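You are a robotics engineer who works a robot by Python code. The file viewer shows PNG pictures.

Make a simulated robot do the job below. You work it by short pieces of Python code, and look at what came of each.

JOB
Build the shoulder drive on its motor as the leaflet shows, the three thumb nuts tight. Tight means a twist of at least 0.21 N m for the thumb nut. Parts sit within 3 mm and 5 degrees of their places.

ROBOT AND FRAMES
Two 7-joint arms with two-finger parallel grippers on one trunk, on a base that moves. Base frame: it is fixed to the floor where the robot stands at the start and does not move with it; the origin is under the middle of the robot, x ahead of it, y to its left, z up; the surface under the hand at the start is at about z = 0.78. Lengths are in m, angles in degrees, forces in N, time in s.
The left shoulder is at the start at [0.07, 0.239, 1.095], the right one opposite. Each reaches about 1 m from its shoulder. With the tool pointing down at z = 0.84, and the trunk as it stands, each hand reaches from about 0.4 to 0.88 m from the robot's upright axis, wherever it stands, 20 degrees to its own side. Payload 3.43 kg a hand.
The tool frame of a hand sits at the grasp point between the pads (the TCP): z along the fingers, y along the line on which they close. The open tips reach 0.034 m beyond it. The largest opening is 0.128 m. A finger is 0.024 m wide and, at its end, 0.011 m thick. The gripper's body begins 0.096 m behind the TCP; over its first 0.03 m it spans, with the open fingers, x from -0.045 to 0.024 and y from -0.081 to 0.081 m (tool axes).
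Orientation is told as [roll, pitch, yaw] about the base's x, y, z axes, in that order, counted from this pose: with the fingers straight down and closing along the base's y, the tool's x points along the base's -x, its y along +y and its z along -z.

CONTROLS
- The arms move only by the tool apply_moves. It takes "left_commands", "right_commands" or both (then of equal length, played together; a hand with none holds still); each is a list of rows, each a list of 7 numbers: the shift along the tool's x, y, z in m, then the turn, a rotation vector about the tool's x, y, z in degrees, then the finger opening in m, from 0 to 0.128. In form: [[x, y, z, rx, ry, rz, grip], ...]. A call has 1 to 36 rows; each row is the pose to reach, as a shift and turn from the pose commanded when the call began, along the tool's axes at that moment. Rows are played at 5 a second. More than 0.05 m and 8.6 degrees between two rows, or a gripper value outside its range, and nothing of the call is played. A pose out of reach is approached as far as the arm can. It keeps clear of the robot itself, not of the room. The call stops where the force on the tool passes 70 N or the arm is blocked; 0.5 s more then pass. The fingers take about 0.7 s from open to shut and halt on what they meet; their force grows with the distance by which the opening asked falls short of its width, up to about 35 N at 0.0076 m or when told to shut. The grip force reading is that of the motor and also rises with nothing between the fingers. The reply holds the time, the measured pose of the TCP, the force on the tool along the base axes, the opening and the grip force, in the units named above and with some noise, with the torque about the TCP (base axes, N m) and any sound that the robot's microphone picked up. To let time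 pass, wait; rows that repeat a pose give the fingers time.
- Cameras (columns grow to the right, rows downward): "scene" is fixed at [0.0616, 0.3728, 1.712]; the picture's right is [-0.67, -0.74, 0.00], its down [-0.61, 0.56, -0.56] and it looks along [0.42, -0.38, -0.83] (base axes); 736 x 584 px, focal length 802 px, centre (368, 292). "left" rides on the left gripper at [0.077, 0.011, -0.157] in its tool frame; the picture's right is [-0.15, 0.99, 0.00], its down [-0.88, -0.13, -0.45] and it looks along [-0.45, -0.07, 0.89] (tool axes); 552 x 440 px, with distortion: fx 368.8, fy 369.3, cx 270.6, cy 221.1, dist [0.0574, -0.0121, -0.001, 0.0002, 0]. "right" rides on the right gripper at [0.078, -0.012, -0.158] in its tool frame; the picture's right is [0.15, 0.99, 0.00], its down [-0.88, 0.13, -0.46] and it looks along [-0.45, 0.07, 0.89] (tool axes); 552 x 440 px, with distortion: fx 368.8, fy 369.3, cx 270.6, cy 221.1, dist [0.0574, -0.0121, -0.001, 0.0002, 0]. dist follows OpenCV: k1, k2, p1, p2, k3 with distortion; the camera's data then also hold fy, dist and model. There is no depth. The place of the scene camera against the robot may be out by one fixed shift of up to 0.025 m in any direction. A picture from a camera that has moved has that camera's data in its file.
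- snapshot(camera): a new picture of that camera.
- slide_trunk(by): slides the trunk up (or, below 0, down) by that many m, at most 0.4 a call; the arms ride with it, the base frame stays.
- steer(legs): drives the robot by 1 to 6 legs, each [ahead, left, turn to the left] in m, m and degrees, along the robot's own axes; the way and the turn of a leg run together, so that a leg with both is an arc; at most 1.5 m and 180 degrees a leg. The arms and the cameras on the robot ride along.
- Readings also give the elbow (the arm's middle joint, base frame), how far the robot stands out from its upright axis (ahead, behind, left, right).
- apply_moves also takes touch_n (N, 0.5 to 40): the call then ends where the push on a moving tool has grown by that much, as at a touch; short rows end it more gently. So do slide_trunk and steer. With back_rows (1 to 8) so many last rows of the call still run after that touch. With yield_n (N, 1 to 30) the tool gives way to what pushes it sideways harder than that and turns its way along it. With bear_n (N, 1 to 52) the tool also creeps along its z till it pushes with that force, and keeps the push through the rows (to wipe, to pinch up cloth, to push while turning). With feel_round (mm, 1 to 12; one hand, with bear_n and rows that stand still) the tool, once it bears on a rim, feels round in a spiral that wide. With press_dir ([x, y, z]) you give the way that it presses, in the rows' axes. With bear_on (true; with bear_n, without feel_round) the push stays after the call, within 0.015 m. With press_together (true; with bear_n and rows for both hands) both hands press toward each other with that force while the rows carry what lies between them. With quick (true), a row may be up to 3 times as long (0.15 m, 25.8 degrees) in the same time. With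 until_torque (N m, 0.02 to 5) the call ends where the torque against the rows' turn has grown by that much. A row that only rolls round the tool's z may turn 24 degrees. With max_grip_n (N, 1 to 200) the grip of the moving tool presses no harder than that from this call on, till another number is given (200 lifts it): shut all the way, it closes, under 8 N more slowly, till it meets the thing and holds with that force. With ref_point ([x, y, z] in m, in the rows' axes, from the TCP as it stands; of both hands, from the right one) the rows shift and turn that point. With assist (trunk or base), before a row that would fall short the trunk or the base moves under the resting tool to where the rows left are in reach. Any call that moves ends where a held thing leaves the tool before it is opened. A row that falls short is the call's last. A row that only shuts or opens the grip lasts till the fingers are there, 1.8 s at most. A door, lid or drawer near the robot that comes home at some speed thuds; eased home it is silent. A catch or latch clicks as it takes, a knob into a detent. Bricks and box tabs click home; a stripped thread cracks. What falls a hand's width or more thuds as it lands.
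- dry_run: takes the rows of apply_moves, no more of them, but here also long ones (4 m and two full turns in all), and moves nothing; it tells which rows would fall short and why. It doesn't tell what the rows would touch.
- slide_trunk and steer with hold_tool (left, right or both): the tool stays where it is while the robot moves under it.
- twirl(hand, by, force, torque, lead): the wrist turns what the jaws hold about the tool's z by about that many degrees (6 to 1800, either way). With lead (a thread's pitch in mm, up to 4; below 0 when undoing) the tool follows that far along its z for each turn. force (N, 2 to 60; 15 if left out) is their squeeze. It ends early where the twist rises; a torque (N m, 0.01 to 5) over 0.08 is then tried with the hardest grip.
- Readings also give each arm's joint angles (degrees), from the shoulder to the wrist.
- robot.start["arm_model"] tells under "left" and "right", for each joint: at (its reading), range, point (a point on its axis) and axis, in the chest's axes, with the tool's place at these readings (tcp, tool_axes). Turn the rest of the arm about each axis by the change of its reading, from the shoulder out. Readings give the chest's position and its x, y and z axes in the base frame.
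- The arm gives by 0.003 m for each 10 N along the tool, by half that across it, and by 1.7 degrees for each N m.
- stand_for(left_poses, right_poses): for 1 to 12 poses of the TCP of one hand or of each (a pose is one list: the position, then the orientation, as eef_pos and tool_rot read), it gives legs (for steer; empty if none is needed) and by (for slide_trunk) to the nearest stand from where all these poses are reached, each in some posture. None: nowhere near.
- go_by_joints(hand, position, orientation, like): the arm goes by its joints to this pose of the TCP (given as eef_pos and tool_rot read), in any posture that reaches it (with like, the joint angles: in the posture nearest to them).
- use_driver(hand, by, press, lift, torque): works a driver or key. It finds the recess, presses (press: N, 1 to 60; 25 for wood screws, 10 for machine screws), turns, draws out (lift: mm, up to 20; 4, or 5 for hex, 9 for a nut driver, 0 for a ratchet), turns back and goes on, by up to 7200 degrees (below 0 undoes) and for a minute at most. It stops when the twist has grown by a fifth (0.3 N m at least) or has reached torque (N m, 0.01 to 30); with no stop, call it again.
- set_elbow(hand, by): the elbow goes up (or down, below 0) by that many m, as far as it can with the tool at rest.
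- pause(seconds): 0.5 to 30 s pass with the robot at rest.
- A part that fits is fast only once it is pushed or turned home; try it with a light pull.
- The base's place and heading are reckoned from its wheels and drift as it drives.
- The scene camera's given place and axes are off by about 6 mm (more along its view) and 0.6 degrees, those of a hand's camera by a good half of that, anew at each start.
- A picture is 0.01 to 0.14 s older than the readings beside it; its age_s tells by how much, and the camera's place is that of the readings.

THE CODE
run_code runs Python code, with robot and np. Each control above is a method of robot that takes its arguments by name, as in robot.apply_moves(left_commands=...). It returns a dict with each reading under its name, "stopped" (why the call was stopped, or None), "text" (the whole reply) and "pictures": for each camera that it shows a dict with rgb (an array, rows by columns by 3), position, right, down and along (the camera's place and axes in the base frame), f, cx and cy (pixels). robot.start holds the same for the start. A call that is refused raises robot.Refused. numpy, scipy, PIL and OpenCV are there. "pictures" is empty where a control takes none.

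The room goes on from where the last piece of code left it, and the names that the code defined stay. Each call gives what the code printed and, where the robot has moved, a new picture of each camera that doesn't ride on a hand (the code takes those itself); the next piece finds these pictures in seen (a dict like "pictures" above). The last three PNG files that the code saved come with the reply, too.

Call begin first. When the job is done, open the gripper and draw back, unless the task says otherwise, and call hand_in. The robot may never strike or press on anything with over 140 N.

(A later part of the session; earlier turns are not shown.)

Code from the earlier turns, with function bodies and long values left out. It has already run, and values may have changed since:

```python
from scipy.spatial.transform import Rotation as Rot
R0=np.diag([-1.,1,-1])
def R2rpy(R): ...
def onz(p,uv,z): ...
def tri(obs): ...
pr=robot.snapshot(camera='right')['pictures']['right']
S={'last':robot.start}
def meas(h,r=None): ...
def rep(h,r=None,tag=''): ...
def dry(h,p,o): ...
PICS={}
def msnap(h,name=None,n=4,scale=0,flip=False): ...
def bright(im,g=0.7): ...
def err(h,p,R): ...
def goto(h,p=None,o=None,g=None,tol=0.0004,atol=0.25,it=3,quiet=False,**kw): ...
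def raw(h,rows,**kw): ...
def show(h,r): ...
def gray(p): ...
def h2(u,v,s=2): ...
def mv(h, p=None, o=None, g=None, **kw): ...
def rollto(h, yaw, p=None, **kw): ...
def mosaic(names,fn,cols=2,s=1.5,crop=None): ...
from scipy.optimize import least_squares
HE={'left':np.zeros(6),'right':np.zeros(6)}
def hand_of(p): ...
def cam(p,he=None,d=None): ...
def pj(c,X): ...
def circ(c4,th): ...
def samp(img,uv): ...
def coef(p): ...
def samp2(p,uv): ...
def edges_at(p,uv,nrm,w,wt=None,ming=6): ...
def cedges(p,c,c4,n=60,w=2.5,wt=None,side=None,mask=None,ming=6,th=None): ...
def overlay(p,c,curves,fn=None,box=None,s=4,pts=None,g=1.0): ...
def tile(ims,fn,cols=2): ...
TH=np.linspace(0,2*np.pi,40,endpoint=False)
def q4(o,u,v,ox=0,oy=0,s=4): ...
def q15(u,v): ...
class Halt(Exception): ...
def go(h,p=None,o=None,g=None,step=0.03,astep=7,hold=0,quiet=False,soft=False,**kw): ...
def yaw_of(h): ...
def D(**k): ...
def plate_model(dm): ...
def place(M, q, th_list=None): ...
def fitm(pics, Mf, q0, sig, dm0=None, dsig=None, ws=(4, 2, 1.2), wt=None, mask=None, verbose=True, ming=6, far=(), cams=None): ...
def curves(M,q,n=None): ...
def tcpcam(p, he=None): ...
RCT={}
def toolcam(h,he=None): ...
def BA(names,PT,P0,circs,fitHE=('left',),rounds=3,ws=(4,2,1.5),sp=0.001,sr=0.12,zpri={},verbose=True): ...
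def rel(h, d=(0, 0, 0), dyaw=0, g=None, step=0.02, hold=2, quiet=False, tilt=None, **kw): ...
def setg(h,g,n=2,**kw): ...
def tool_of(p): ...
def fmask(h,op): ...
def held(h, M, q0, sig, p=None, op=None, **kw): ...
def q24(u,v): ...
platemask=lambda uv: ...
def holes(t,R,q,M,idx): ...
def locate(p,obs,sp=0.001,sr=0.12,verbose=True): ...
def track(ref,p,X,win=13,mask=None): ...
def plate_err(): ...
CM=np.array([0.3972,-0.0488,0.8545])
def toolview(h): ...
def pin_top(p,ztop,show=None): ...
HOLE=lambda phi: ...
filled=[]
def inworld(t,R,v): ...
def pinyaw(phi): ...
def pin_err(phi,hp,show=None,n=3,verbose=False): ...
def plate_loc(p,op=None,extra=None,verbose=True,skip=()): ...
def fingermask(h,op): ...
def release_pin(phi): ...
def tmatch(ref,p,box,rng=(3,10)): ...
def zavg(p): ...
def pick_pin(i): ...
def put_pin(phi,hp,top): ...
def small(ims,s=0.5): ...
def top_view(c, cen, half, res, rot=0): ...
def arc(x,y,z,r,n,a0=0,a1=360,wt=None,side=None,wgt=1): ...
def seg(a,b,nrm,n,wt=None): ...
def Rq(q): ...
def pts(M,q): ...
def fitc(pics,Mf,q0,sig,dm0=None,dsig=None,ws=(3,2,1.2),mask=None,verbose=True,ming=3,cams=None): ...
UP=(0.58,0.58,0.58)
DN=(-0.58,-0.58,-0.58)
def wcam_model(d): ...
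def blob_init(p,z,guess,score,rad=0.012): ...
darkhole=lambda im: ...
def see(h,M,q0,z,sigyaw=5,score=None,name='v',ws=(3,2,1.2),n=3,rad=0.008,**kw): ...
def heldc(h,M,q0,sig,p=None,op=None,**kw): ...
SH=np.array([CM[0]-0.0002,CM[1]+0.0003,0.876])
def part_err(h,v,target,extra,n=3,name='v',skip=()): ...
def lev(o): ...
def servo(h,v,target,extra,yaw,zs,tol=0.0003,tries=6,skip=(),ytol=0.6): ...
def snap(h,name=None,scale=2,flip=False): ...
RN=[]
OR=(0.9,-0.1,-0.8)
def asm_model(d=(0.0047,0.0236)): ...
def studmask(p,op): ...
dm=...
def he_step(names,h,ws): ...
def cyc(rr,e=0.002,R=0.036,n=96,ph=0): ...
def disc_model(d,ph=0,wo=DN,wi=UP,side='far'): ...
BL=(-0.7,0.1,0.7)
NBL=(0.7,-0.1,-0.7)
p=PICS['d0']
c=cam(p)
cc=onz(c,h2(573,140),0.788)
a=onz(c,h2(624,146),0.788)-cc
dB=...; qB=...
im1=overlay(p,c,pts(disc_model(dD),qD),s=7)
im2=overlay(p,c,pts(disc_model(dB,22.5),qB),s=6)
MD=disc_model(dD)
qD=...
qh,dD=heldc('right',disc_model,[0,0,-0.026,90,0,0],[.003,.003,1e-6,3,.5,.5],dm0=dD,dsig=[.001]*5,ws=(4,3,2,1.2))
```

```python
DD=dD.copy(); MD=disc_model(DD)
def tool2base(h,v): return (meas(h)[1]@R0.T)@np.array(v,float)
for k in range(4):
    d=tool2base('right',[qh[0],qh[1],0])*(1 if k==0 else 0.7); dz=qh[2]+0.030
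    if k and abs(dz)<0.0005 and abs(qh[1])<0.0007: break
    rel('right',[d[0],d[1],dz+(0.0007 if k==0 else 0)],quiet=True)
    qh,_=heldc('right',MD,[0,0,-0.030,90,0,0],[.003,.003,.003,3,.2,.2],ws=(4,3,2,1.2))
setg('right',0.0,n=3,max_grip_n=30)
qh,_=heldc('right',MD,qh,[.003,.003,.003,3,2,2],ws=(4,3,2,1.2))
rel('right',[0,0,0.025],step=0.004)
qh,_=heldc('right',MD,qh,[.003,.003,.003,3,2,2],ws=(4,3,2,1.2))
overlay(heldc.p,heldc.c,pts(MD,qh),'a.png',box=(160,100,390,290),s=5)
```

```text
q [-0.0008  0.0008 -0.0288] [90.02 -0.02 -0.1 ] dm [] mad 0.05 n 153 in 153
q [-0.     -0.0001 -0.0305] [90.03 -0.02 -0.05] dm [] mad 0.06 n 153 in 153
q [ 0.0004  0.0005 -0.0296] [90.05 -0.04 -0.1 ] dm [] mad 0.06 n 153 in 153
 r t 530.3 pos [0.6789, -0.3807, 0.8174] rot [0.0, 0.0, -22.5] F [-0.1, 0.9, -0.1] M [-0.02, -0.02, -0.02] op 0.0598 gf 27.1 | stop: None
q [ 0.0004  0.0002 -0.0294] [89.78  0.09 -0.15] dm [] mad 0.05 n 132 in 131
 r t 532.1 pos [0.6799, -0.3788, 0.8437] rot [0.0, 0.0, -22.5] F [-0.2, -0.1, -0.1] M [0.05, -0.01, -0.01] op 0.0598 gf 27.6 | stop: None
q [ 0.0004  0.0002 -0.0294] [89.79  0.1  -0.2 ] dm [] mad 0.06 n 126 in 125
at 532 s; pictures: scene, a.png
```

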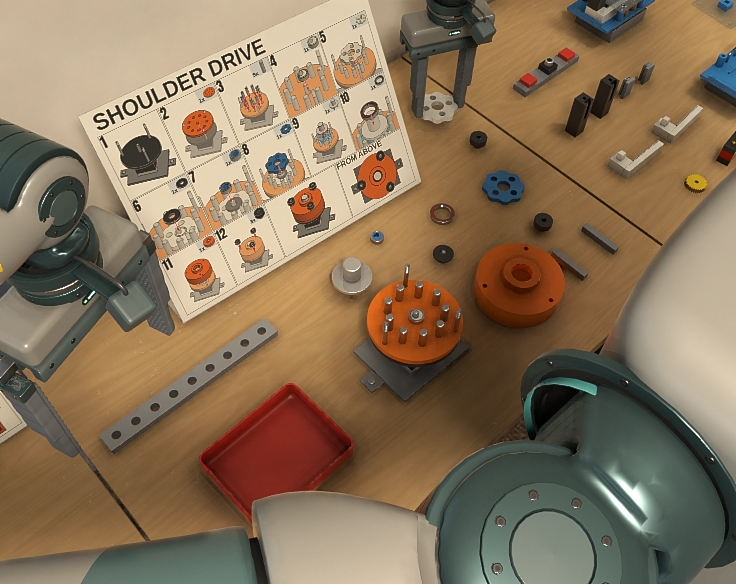

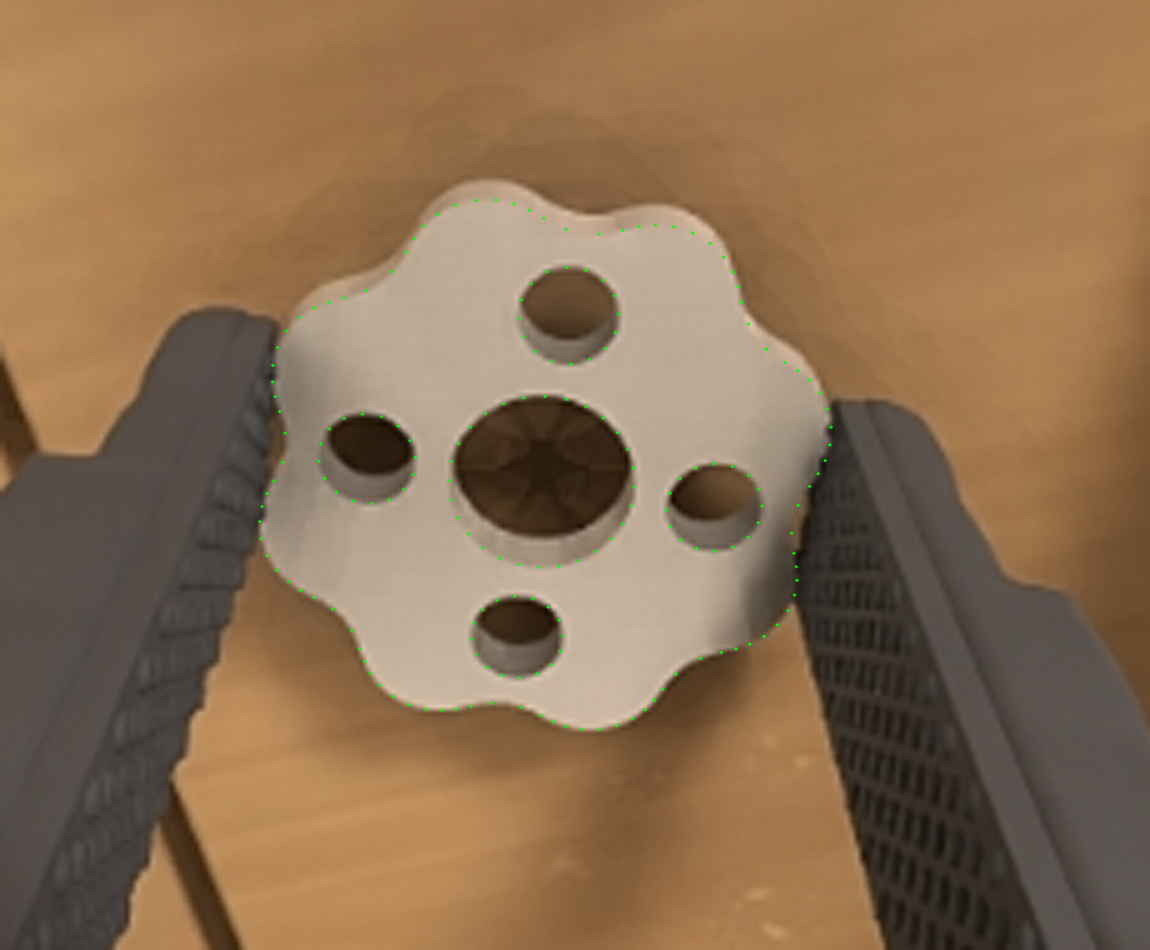

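```python
for n in RN+['u3']: plate_loc(PICS[n],op=0.128,verbose=False)
def noshaft(uv,p):
    c=cam(p); return np.min([np.linalg.norm(uv-pj(c,[SH[0],SH[1],z]),axis=1) for z in(0.866,0.871,0.876)],0)>7.5
qC,dC=fitc([PICS[n] for n in RN+['u3']],lambda d:[arc(0,0,0,d[0],40,wt=OR,side='far')],[SH[0],SH[1]-0.002,0.8655,0,0,0],[.001,.001,.001,1e-3,1e-3,1e-3],[0.010],[.001],ws=(2,1.5,1.2),mask=noshaft)
mv('right',[0.62,-0.37,0.90],step=0.015)
mv('right',[0.50,-0.27,0.965],step=0.02)
rollto('right',-89.8,[qC[0],qC[1],0.965],step=0.02)
qh,_=heldc('right',MD,qh,[.003,.003,.003,3,2,2],ws=(2,1.2))
vD=np.array([qh[0],qh[1],qh[2]-0.008]); EXD=[(-0.039,-0.028,0.0345)]
TD=np.array([qC[0],qC[1],0.8815])
e=servo('right',vD,TD,EXD,-90-(qh[3]-90),[0.026,0.010,0.002],ytol=0.35)
p=PICS['v']; overlay(p,cam(p),[circ([*HOLE(f)[:2],0.881,0.0049],TH[::4]) for f in filled],'a.png',box=(150,60,400,290),s=5)
```

```text
q [ 0.3971 -0.0505  0.8645] [ 0.  0. -0.] dm [10.04] mad 0.09 n 178 in 174
 r t 533.8 pos [0.6205, -0.3707, 0.8999] rot [0.0, 0.0, -22.5] F [0.2, -0.5, -0.2] M [0.01, -0.03, 0.0] op 0.0598 gf 27.0 | stop: None
 r t 536.1 pos [0.5011, -0.2713, 0.9655] rot [-0.1, 0.0, -22.5] F [-1.0, 0.1, 0.2] M [-0.02, 0.03, -0.01] op 0.0598 gf 27.4 | stop: None
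 r t 540.0 pos [0.3973, -0.0507, 0.9642] rot [-0.3, 0.0, -90.0] F [0.2, -0.4, -0.2] M [0.02, -0.01, 0.0] op 0.0598 gf 27.4 | stop: None
q [ 0.0004  0.0002 -0.0293] [89.79  0.01 -0.1 ] dm [] mad 0.07 n 132 in 129
  err [ 1.13  0.01 46.01] [ -0.21  -0.13 -89.88] 55 F [0.2, -0.4, -0.2]
  err [ 0.04 -0.58 27.11] [ -0.2   -0.05 -89.91] 52 F [-0.4, 0.0, 0.1]
  err [ 0.29  0.56 10.03] [ -0.09  -0.03 -89.97] 62 F [0.3, -0.4, 0.5]
  err [-0.28  0.65  2.31] [ -0.11   0.05 -89.96] 77 F [-0.6, 0.6, 0.0]
  err [-0.54  0.07  1.51] [ -0.12   0.09 -90.01] 71 F [-0.2, 0.2, 0.1]
  err [-0.34  0.14  1.65] [ -0.09   0.07 -90.01] 71 F [0.4, 0.2, -0.3]
  err [-0.23  0.21  1.79] [ -0.09   0.12 -90.01] 70 F [-0.5, -0.3, -0.2]
  err [ 0.82 -0.31  2.96] [ -0.07   0.06 -90.06] 80 F [0.1, 0.3, -0.9]
  err [-0.14 -0.34  2.2 ] [ -0.18   0.14 -90.02] 75 F [0.5, 0.0, -0.5]
at 547 s; pictures: scene, a.png
```

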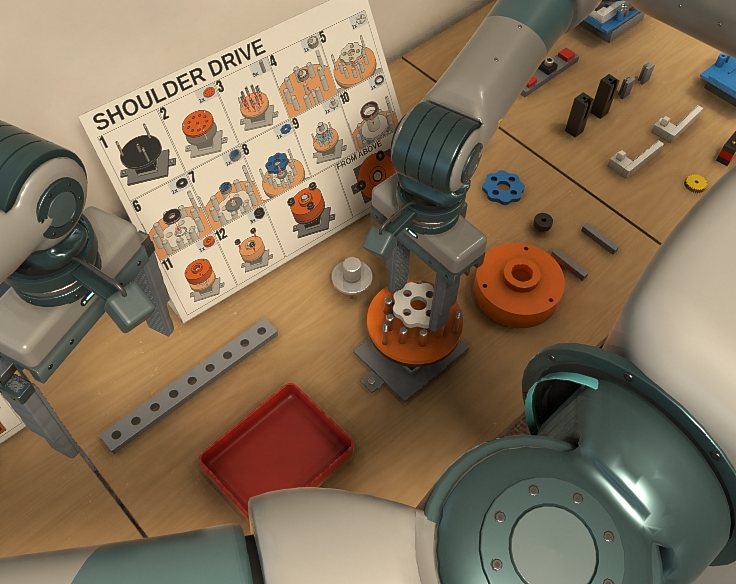

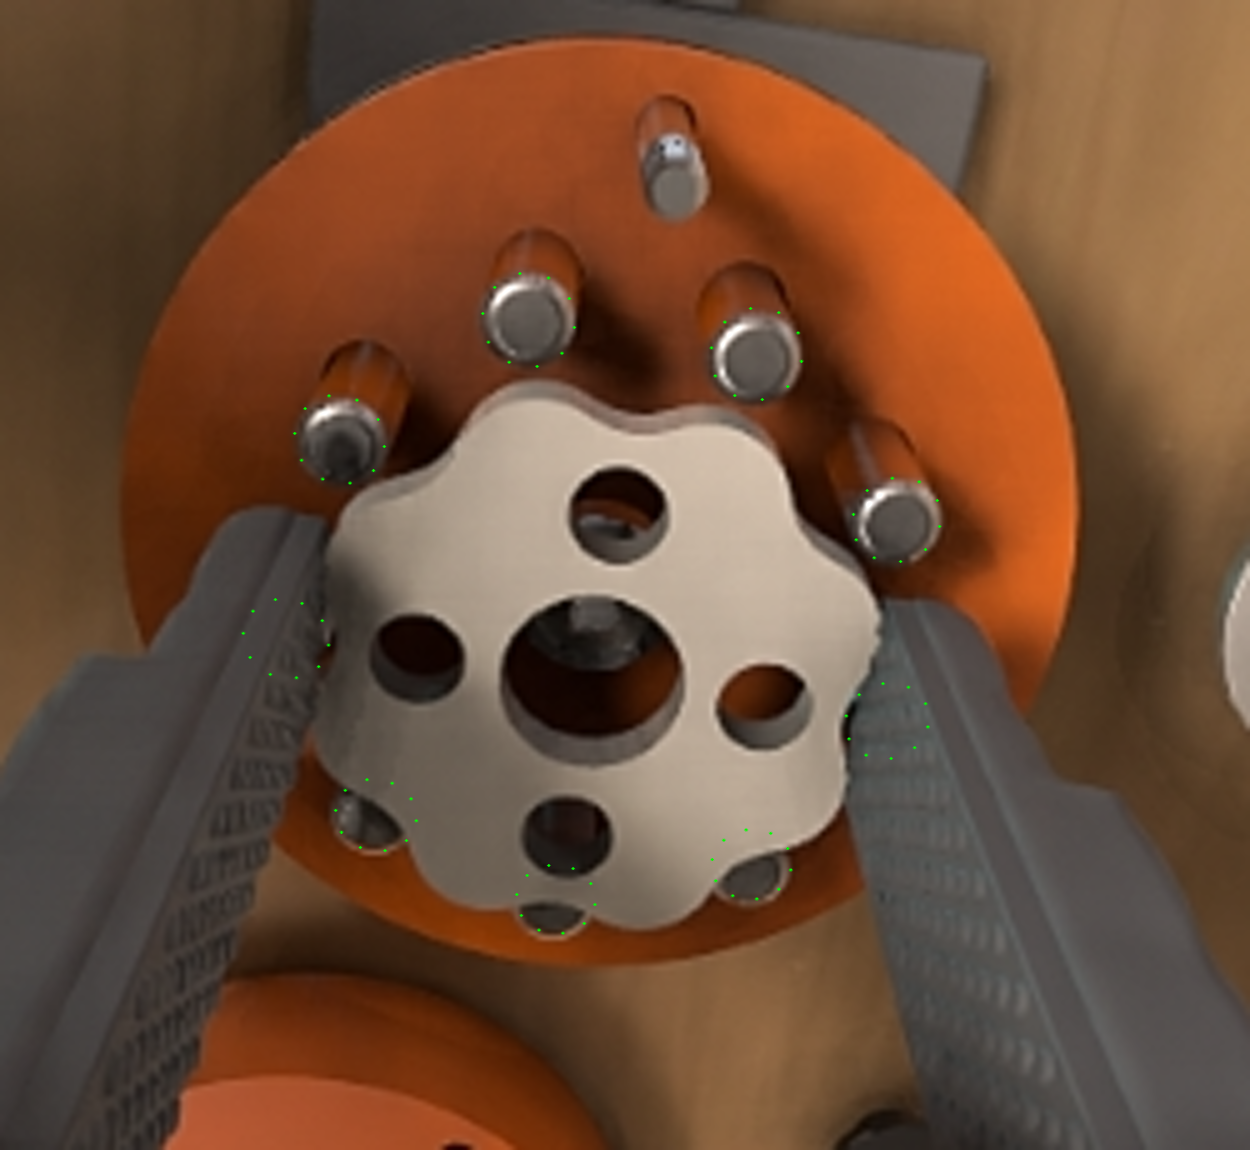

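```python
r=rel('right',[0.0001,0.0002,-0.0085],step=0.0007,hold=1,touch_n=3)
e,o=part_err('right',vD,TD,EXD)
qh2,_=heldc('right',MD,qh,[.003,.003,.003,3,2,2],ws=(2,1.2),p=PICS['v'])
p=PICS['v']; overlay(p,cam(p),[circ([*HOLE(f)[:2],0.881,0.0049],TH[::4]) for f in filled],'a.png',box=(180,100,370,270),s=6)
```

```text
r t 548.5 pos [0.3967, -0.0497, 0.9185] rot [-0.3, 0.0, -90.0] F [-0.3, 1.0, -1.5] M [-0.01, -0.02, 0.03] op 0.0598 gf 27.3 | stop: stopped in row 7 (right hand): the force on the tool changed by as much as was asked; the commanded pose now lies on the row's line, as far along as the tool got
  err [ 0.61 -0.37 -0.56] [ -0.12   0.04 -89.97] 75 F [-0.3, 1.0, -1.5]
q [ 0.0004  0.0002 -0.0293] [89.8   0.04 -0.13] dm [] mad 0.08 n 132 in 132
at 549 s; pictures: scene, a.png
```

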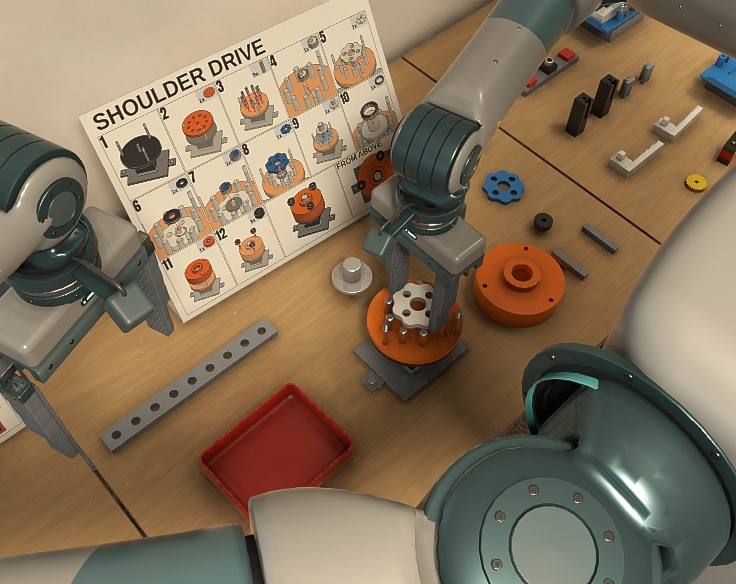

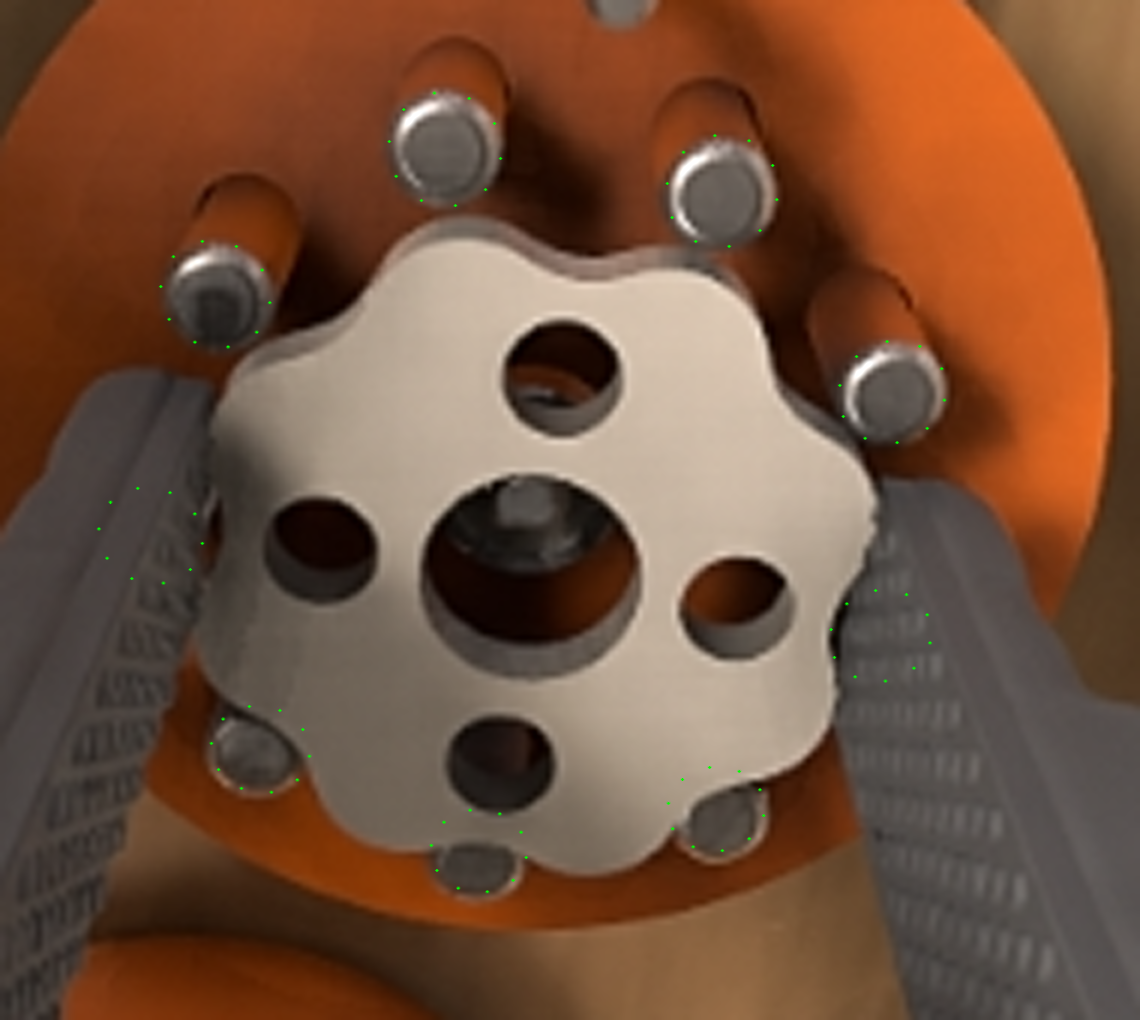

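```python
e=servo('right',vD,TD,EXD,-89.9,[0.0005],tol=0.00025,ytol=0.35,tries=6)
r=rel('right',[0,0,-0.007],step=0.0007,hold=1,touch_n=4)
e,o=part_err('right',vD,TD,EXD)
qh2,_=heldc('right',MD,qh,[.003,.003,.003,3,2,2],ws=(2,1.2),p=PICS['v'])
p=PICS['v']; overlay(p,cam(p),[circ([*HOLE(f)[:2],0.881,0.0049],TH[::4]) for f in filled],'a.png',box=(180,100,370,270),s=6)
```

```text
err [ 0.6  -0.38 -0.53] [ -0.13   0.06 -89.97] 75 F [-0.3, 1.0, -1.5]
  err [-0.51 -0.39 -0.35] [ -0.11   0.03 -90.04] 76 F [0.0, 0.6, 1.0]
  err [-0.29 -0.2   0.88] [ -0.13   0.03 -89.92] 74 F [0.0, -0.4, -0.6]
  err [ 0.11 -0.06  0.15] [ -0.15   0.01 -89.97] 74 F [0.0, -0.1, -0.2]
 r t 552.2 pos [0.3966, -0.0499, 0.9184] rot [-0.3, 0.0, -90.1] F [-0.5, 1.3, -0.1] M [-0.01, -0.02, 0.0] op 0.0598 gf 27.1 | stop: stopped in row 6 (right hand): the force on the tool changed by as much as was asked; the commanded pose now lies on the row's line, as far along as the tool got
  err [ 0.24  0.74 -0.65] [ -0.04   0.06 -90.01] 68 F [-0.5, 1.3, -0.1]
q [ 0.0004  0.0002 -0.0293] [89.8   0.04 -0.14] dm [] mad 0.07 n 131 in 131
at 552 s; pictures: scene, a.png
```

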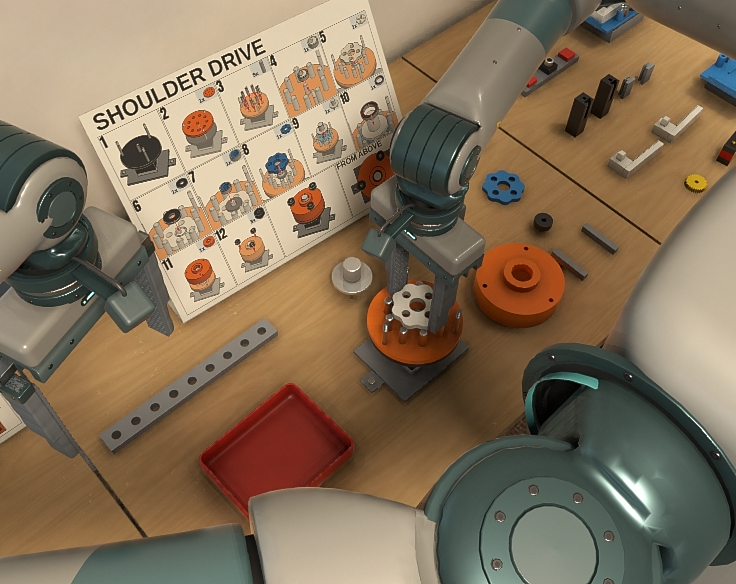

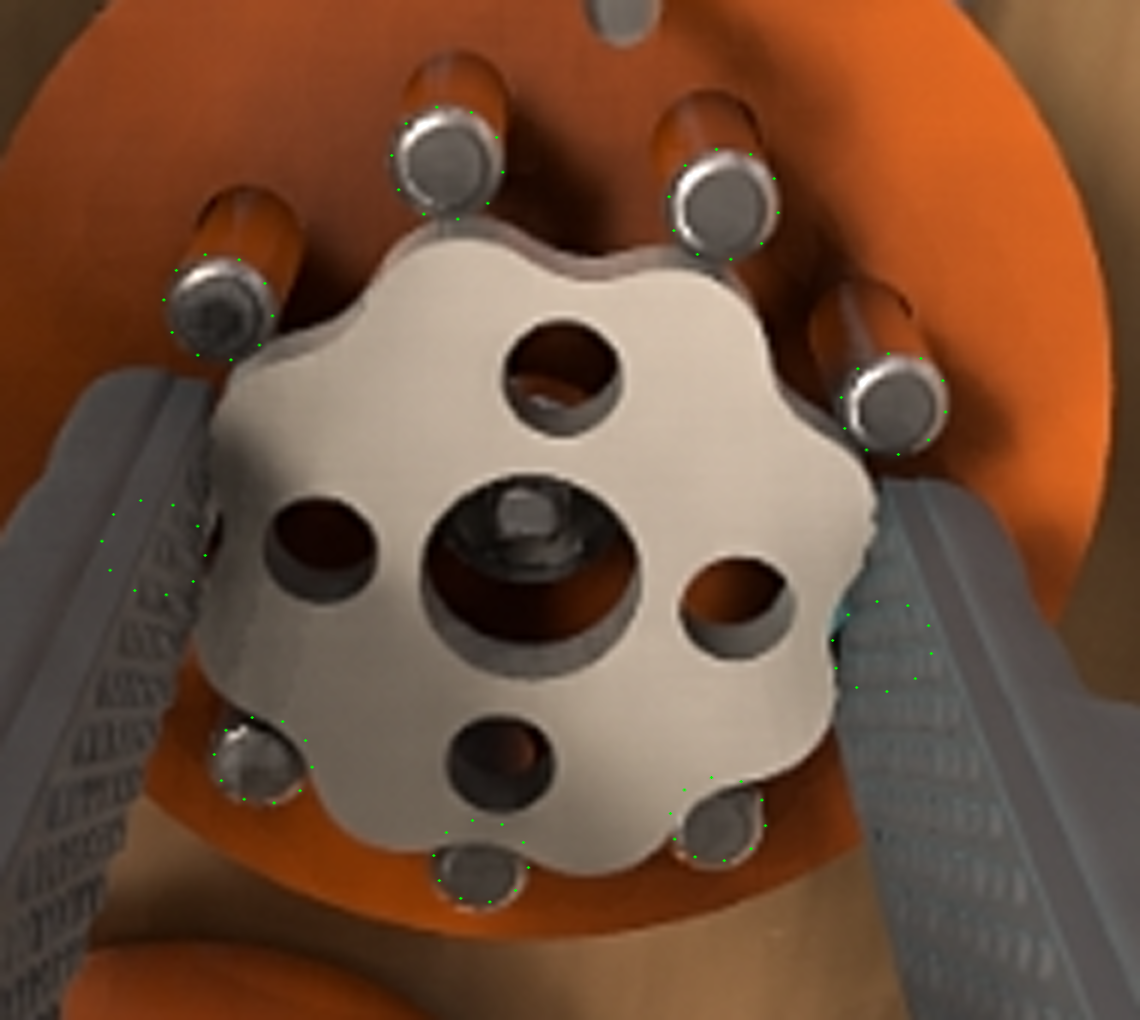

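```python
e=servo('right',vD,TD,EXD,-89.9,[0.0003],tol=0.00025,ytol=0.35,tries=6)
def fm(h,n=6):
    F=[];M=[]
    for i in range(n):
        r=robot.pause(seconds=0.5); F.append(r[h+'_mean force']); M.append(r[h+'_moment'])
    S['last']=r; print('F',np.round(np.mean(F,0),2),'M',np.round(np.mean(M,0),3)); return np.mean(F,0),np.mean(M,0)
fm('right')
r=raw('right',[[0,0,0,0,0,0,0]]*8,bear_n=6); rep('right'); fm('right')
e,o=part_err('right',vD,TD,EXD)
qh2,_=heldc('right',MD,qh,[.003,.003,.003,3,2,2],ws=(2,1.2),p=PICS['v'])
p=PICS['v']; overlay(p,cam(p),[circ([*HOLE(f)[:2],0.881,0.0049],TH[::4]) for f in filled],'a.png',box=(180,100,370,270),s=6)
```

```text
err [ 0.23  0.74 -0.64] [ -0.04   0.06 -90.01] 68 F [-0.5, 1.3, -0.1]
  err [-0.33  0.16  0.68] [ -0.14   0.09 -89.95] 72 F [-0.4, -0.5, 0.7]
  err [-0.68 -0.47 -0.11] [ -0.04   0.02 -89.94] 76 F [0.3, 0.3, 0.0]
  err [-0.37 -0.37  0.22] [ -0.06   0.07 -89.95] 77 F [-0.6, -0.9, 0.2]
  err [0.77 0.35 0.7 ] [ -0.14   0.07 -89.98] 70 F [-0.2, -0.9, -0.1]
  err [ 0.31 -0.52  1.  ] [ -0.1    0.01 -89.99] 72 F [0.4, -0.5, -0.2]
  err [-0.01  0.19 -0.66] [ -0.13   0.11 -90.06] 78 F [-0.1, -0.1, -0.5]
F [ 0.01  0.03 -0.26] M [-0.002  0.003 -0.002]
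 r t 561.4 pos [0.3967, -0.0483, 0.9182] rot [0.1, -0.1, -90.0] F [-1.1, -0.2, 7.9] M [-0.06, -0.19, -0.06] op 0.0598 gf 26.6 | stop: None
F [-0.44  0.3   4.39] M [-0.03  -0.08  -0.008]
  err [ 0.82  0.14 -0.87] [  0.12   0.04 -89.94] 74 F [-1.1, 0.5, 4.7]
q [ 0.0004  0.0001 -0.0293] [89.8   0.01 -0.15] dm [] mad 0.08 n 133 in 132
at 565 s; pictures: scene, a.png
```

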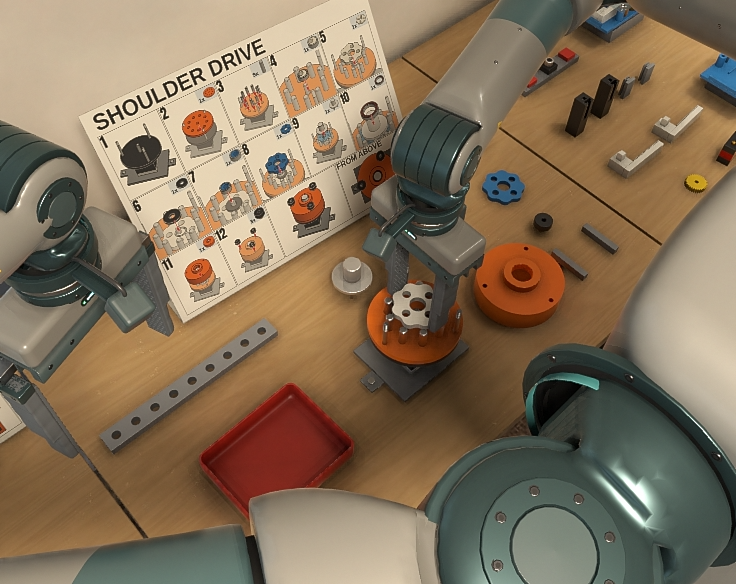

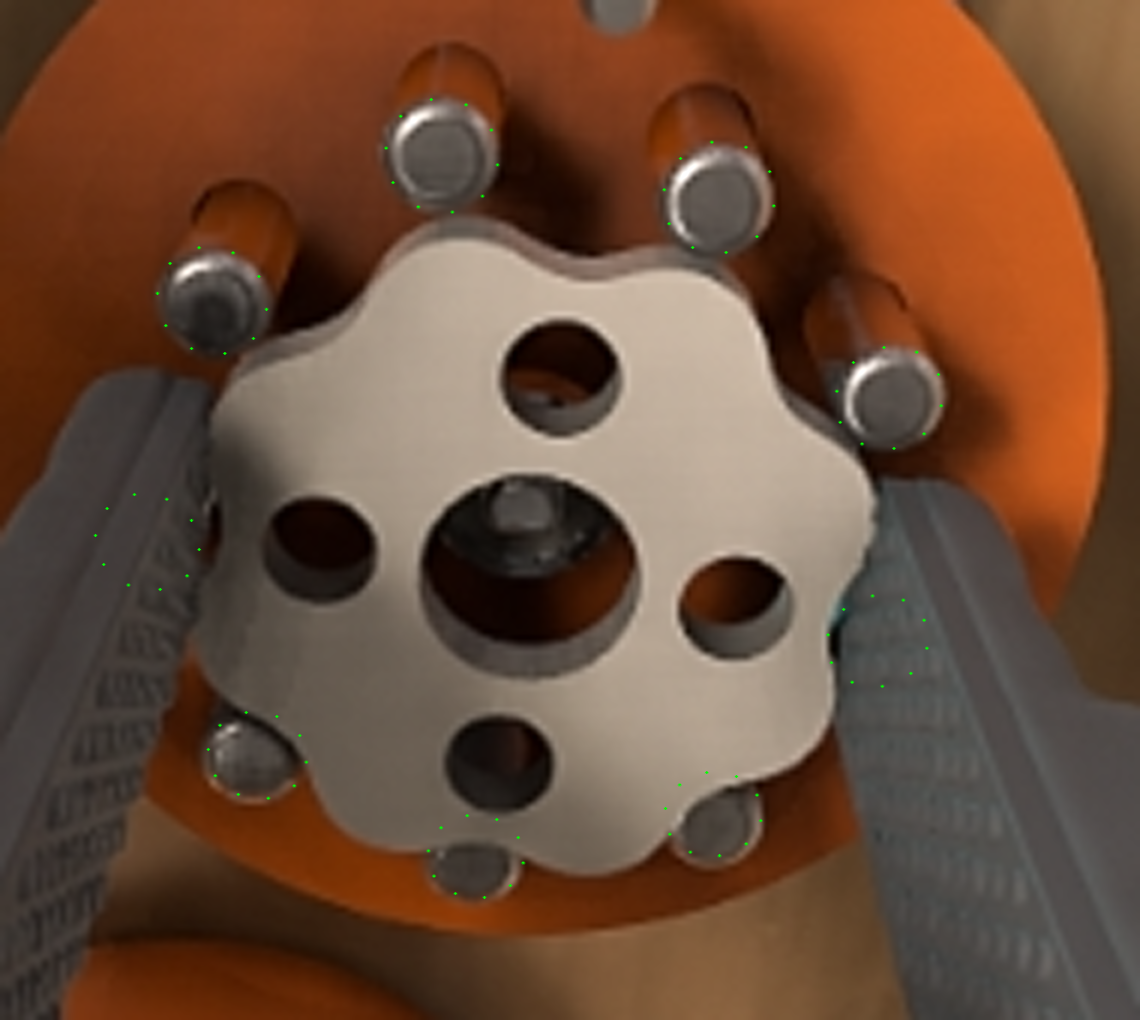

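```python
HE['right'][:3]+=RCT['right'].T@np.array([0,0,-0.0013])
DD=np.array([0.00545,0.00196,0.0103,0.01957,0.0053]); MD=disc_model(DD)
qh,_=heldc('right',MD,qh,[.003,.003,.003,3,2,2],ws=(2,1.2))
vD=np.array([qh[0],qh[1],qh[2]-0.008]); TD=np.array([0.3971,-0.0505,0.8826])
rel('right',[0,0,0.0015],quiet=True)
e=servo('right',vD,TD,EXD,-89.9,[-0.0025],tol=0.00022,ytol=0.35,tries=12)
```

```text
q [ 0.0009  0.0001 -0.0292] [89.81  0.03 -0.13] dm [] mad 0.08 n 132 in 131
  err [ 0.14 -0.29 -3.1 ] [ -0.11  -0.02 -89.95] 78 F [0.3, 0.8, 1.9]
  err [ 0.58 -0.1  -2.76] [ -0.16   0.05 -89.94] 78 F [-0.7, 1.3, 0.2]
  err [ 0.56 -0.12 -2.78] [ -0.13   0.02 -89.95] 77 F [-0.2, 0.2, -0.1]
  err [ 0.15  0.61 -2.52] [ -0.06   0.07 -89.99] 71 F [0.4, 0.7, -0.4]
  err [ 0.14  0.61 -2.52] [ -0.1    0.1  -89.98] 71 F [0.0, -0.4, 0.1]
  err [-0.21 -0.   -2.3 ] [ -0.07   0.03 -89.87] 74 F [0.5, 0.2, 0.5]
at 569 s; pictures: scene
```

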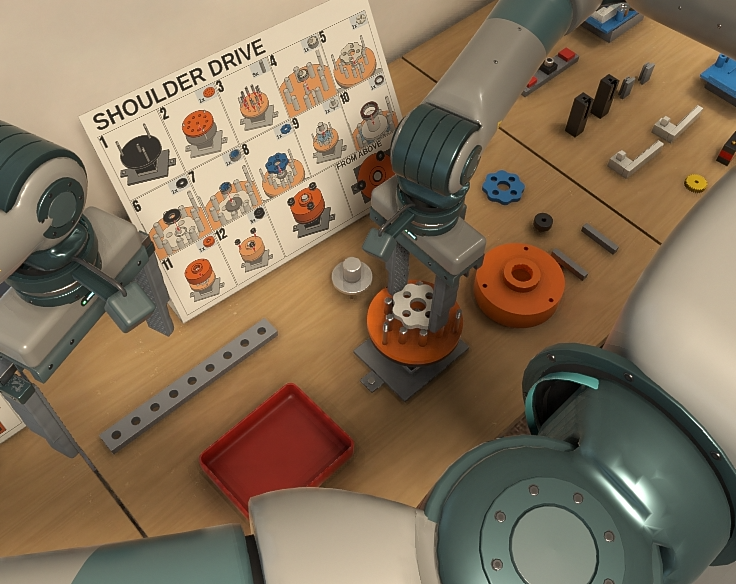

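```python
r=setg('right',0.069,n=3); print([l for l in r['text'].split('\n') if 'sound' in l or 'heard' in l])
p=msnap('right','v',n=4); plate_loc(p)
q,_=fitc([p],MD,[0.3971,-0.0505,0.8655,0,0,0],[.001,.001,.004,2,2,2],ws=(5,3,2,1.2),mask=fmask('right',0.069))
overlay(p,cam(p),pts(MD,q),'a.png',box=(180,80,370,250),s=6)
```

```text
r t 569.9 pos [0.3975, -0.0477, 0.9178] rot [-0.2, -0.1, -89.3] F [0.4, -0.1, 0.3] M [-0.03, -0.03, -0.02] op 0.069 gf 0.1 | stop: None
[]
q [ 0.396  -0.0483  0.8594] [90.   -0.11  0.1 ] dm [] mad 0.07 n 78 in 78
q [ 0.3971 -0.0504  0.865 ] [ 0.7  -0.05  0.05] dm [] mad 0.08 n 152 in 151
at 570 s; pictures: scene, a.png
```

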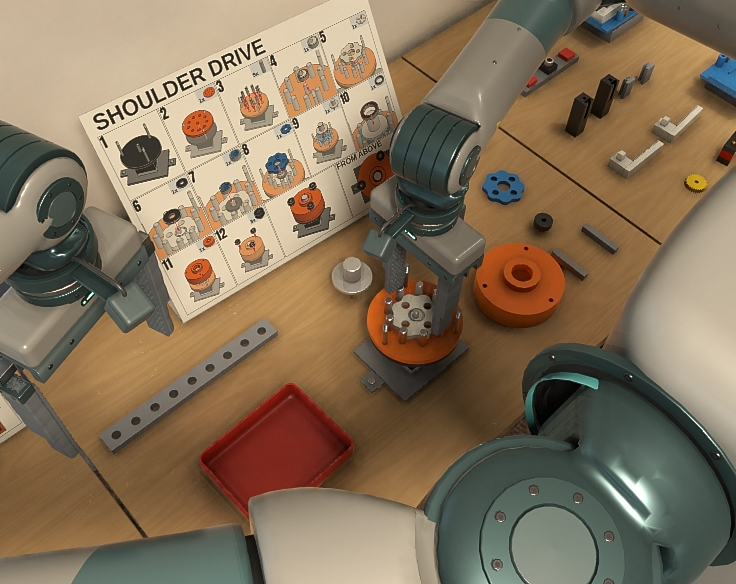

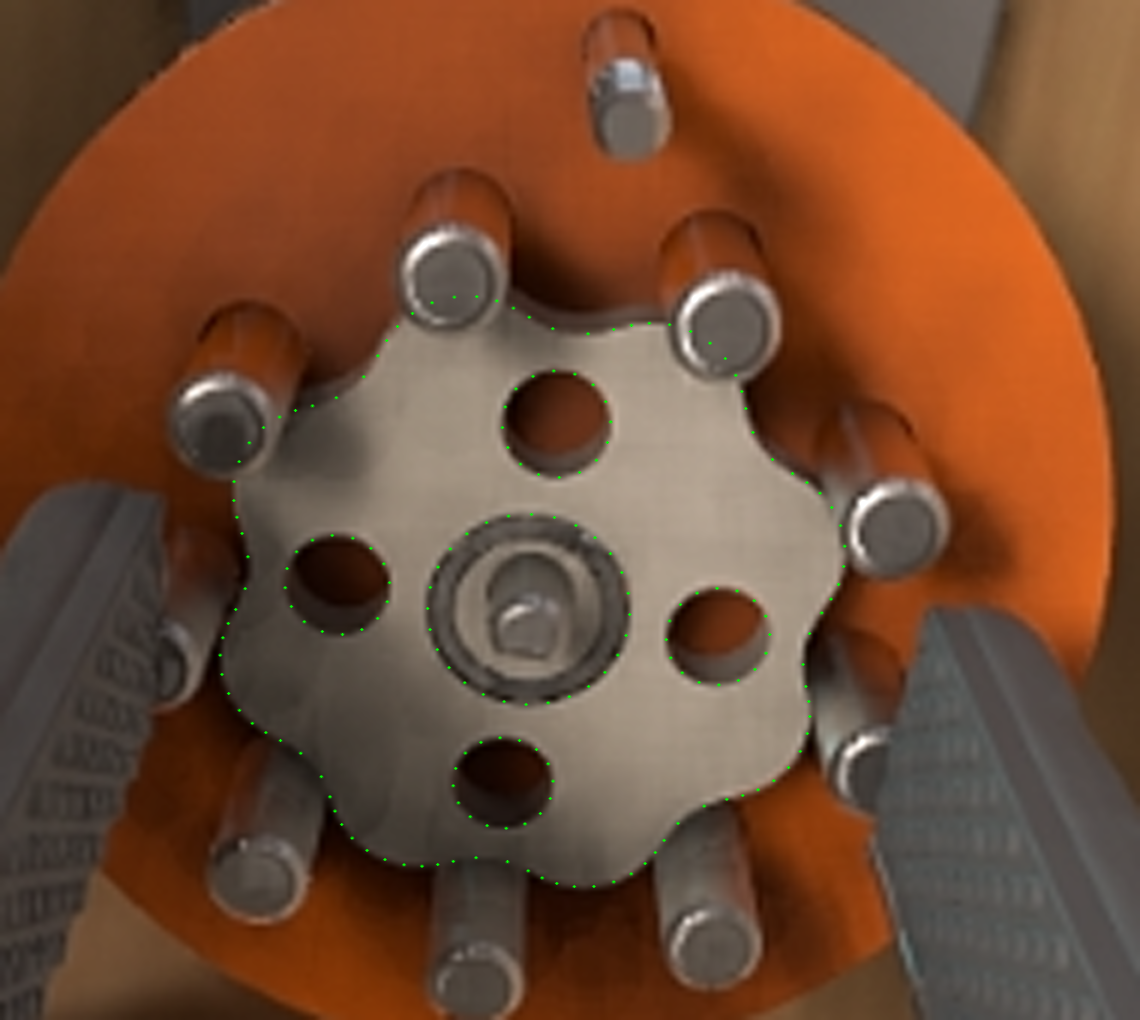

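```python
rel('right',[0,0,0.05],step=0.015)
rollto('right',-90,[0.476,-0.186,0.92],g=0.10)
mv('right',[0.476,-0.186,0.865]); msnap('right','e0',n=4)
rollto('right',0,[0.49,-0.186,0.87]); msnap('right','e1',n=4)
mv('right',[0.42,-0.186,0.90]); msnap('right','e2',n=4)
mosaic(['e0','e1','e2'],'a.png',cols=1,s=2,crop=(60,60,500,330))
```

```text
r t 571.2 pos [0.3957, -0.0496, 0.9695] rot [-0.2, 0.0, -89.3] F [-0.8, 0.7, 0.4] M [-0.01, 0.0, 0.02] op 0.069 gf 0.1 | stop: None
 r t 573.1 pos [0.476, -0.186, 0.9181] rot [-0.2, 0.3, -90.3] F [-0.1, 0.5, 0.8] M [0.01, 0.05, -0.03] op 0.1002 gf 0.0 | stop: None
 r t 573.9 pos [0.4763, -0.1879, 0.8677] rot [-0.2, 0.2, -90.3] F [-0.5, -0.3, 0.3] M [-0.01, 0.01, 0.0] op 0.1002 gf 0.0 | stop: None
 r t 576.8 pos [0.4894, -0.1852, 0.8679] rot [-0.1, -0.3, -0.2] F [-0.5, -0.1, -0.8] M [-0.02, 0.02, -0.02] op 0.1002 gf 0.1 | stop: None
 r t 578.0 pos [0.4195, -0.1875, 0.8996] rot [0.0, -0.4, -0.3] F [-0.3, -0.1, -0.5] M [0.02, -0.02, 0.02] op 0.1002 gf 0.1 | stop: None
at 578 s; pictures: scene, a.png
```

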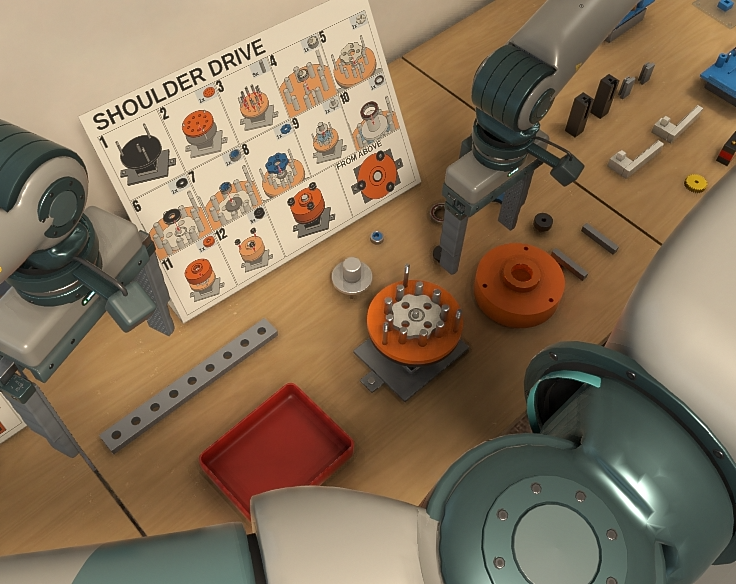

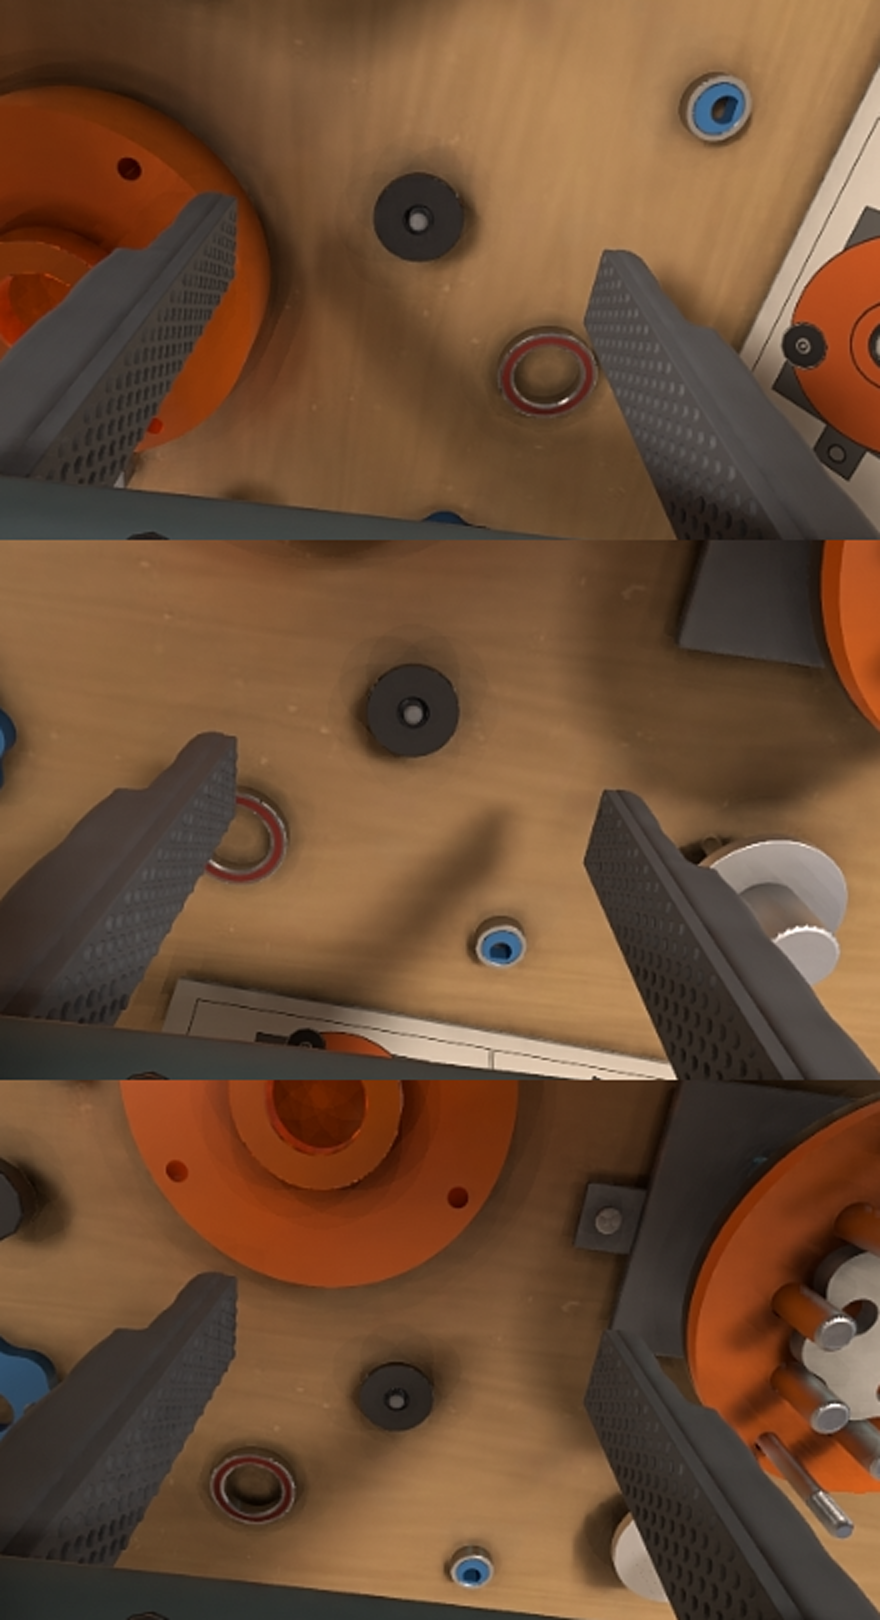

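```python
for n in ['e0','e1','e2','d0']: PICS[n].pop('d',None)
def e2(u,v): return (60+(u+0.5)/2-0.5,60+((v%540)+0.5)/2-0.5)
PE={'e0':{'peg':e2(418,221),'ring':e2(547,375),'cA':e2(129,168),'bh':e2(722,107)},'e1':{'peg':e2(413,714),'bh':e2(500,950)},'e2':{'peg':e2(396,1401),'ring':e2(252,1489),'cA':e2(458,1197),'bh':e2(471,1575)},'d0':{'peg':h2(1046,113),'ring':h2(828,248),'bh':h2(1042,360)}}
P0={k:tri([(cam(PICS[n]),PE[n][k]) for n in PE if k in PE[n]])[0] for k in ['peg','ring','cA','bh']}
Pe,_=BA(list(PE),PE,P0,{},fitHE=(),rounds=2,verbose=False)
Pe,Ce=BA(list(PE),PE,Pe,{'sp':dict(c=[*Pe['peg'][:2],Pe['peg'][2]-0.003,0.015],side='far',wt=UP),'ringred':dict(c=[*Pe['ring'],0.0158],wt=(-0.3,0.7,0.6),views=['e0','e2','d0'])},fitHE=(),rounds=4,ws=(3,2,1.2))
ims=[overlay(PICS[n],cam(PICS[n]),[circ(Ce['sp'],TH[::2])],s=9,g=0.6) for n in PE]; tile(ims,'a.png',cols=2)
```

```text
rms pts 0.30634440421211057 edge mad 0.16717105965361423 295 tips []
  e0 [-0.   0.9  0.7] [-0.   -0.06 -0.12]
  e1 [ 0.  -1.2 -0.5] [-0.05 -0.    0.05]
  e2 [-0.3 -0.2  0.4] [-0.01 -0.08  0.16]
  d0 [ 0.3  0.6 -0.5] [-0.03  0.05 -0.13]
peg [ 0.4759 -0.1871  0.7966]
ring [ 0.5327 -0.2437  0.7889]
cA [ 0.3892 -0.1772  0.8141]
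bh [ 0.5656 -0.14    0.7892]
sp [ 0.4761 -0.1873  0.7946  0.0151]
ringred [ 0.5328 -0.2438  0.7894  0.0171]
at 578 s; pictures: a.png
```

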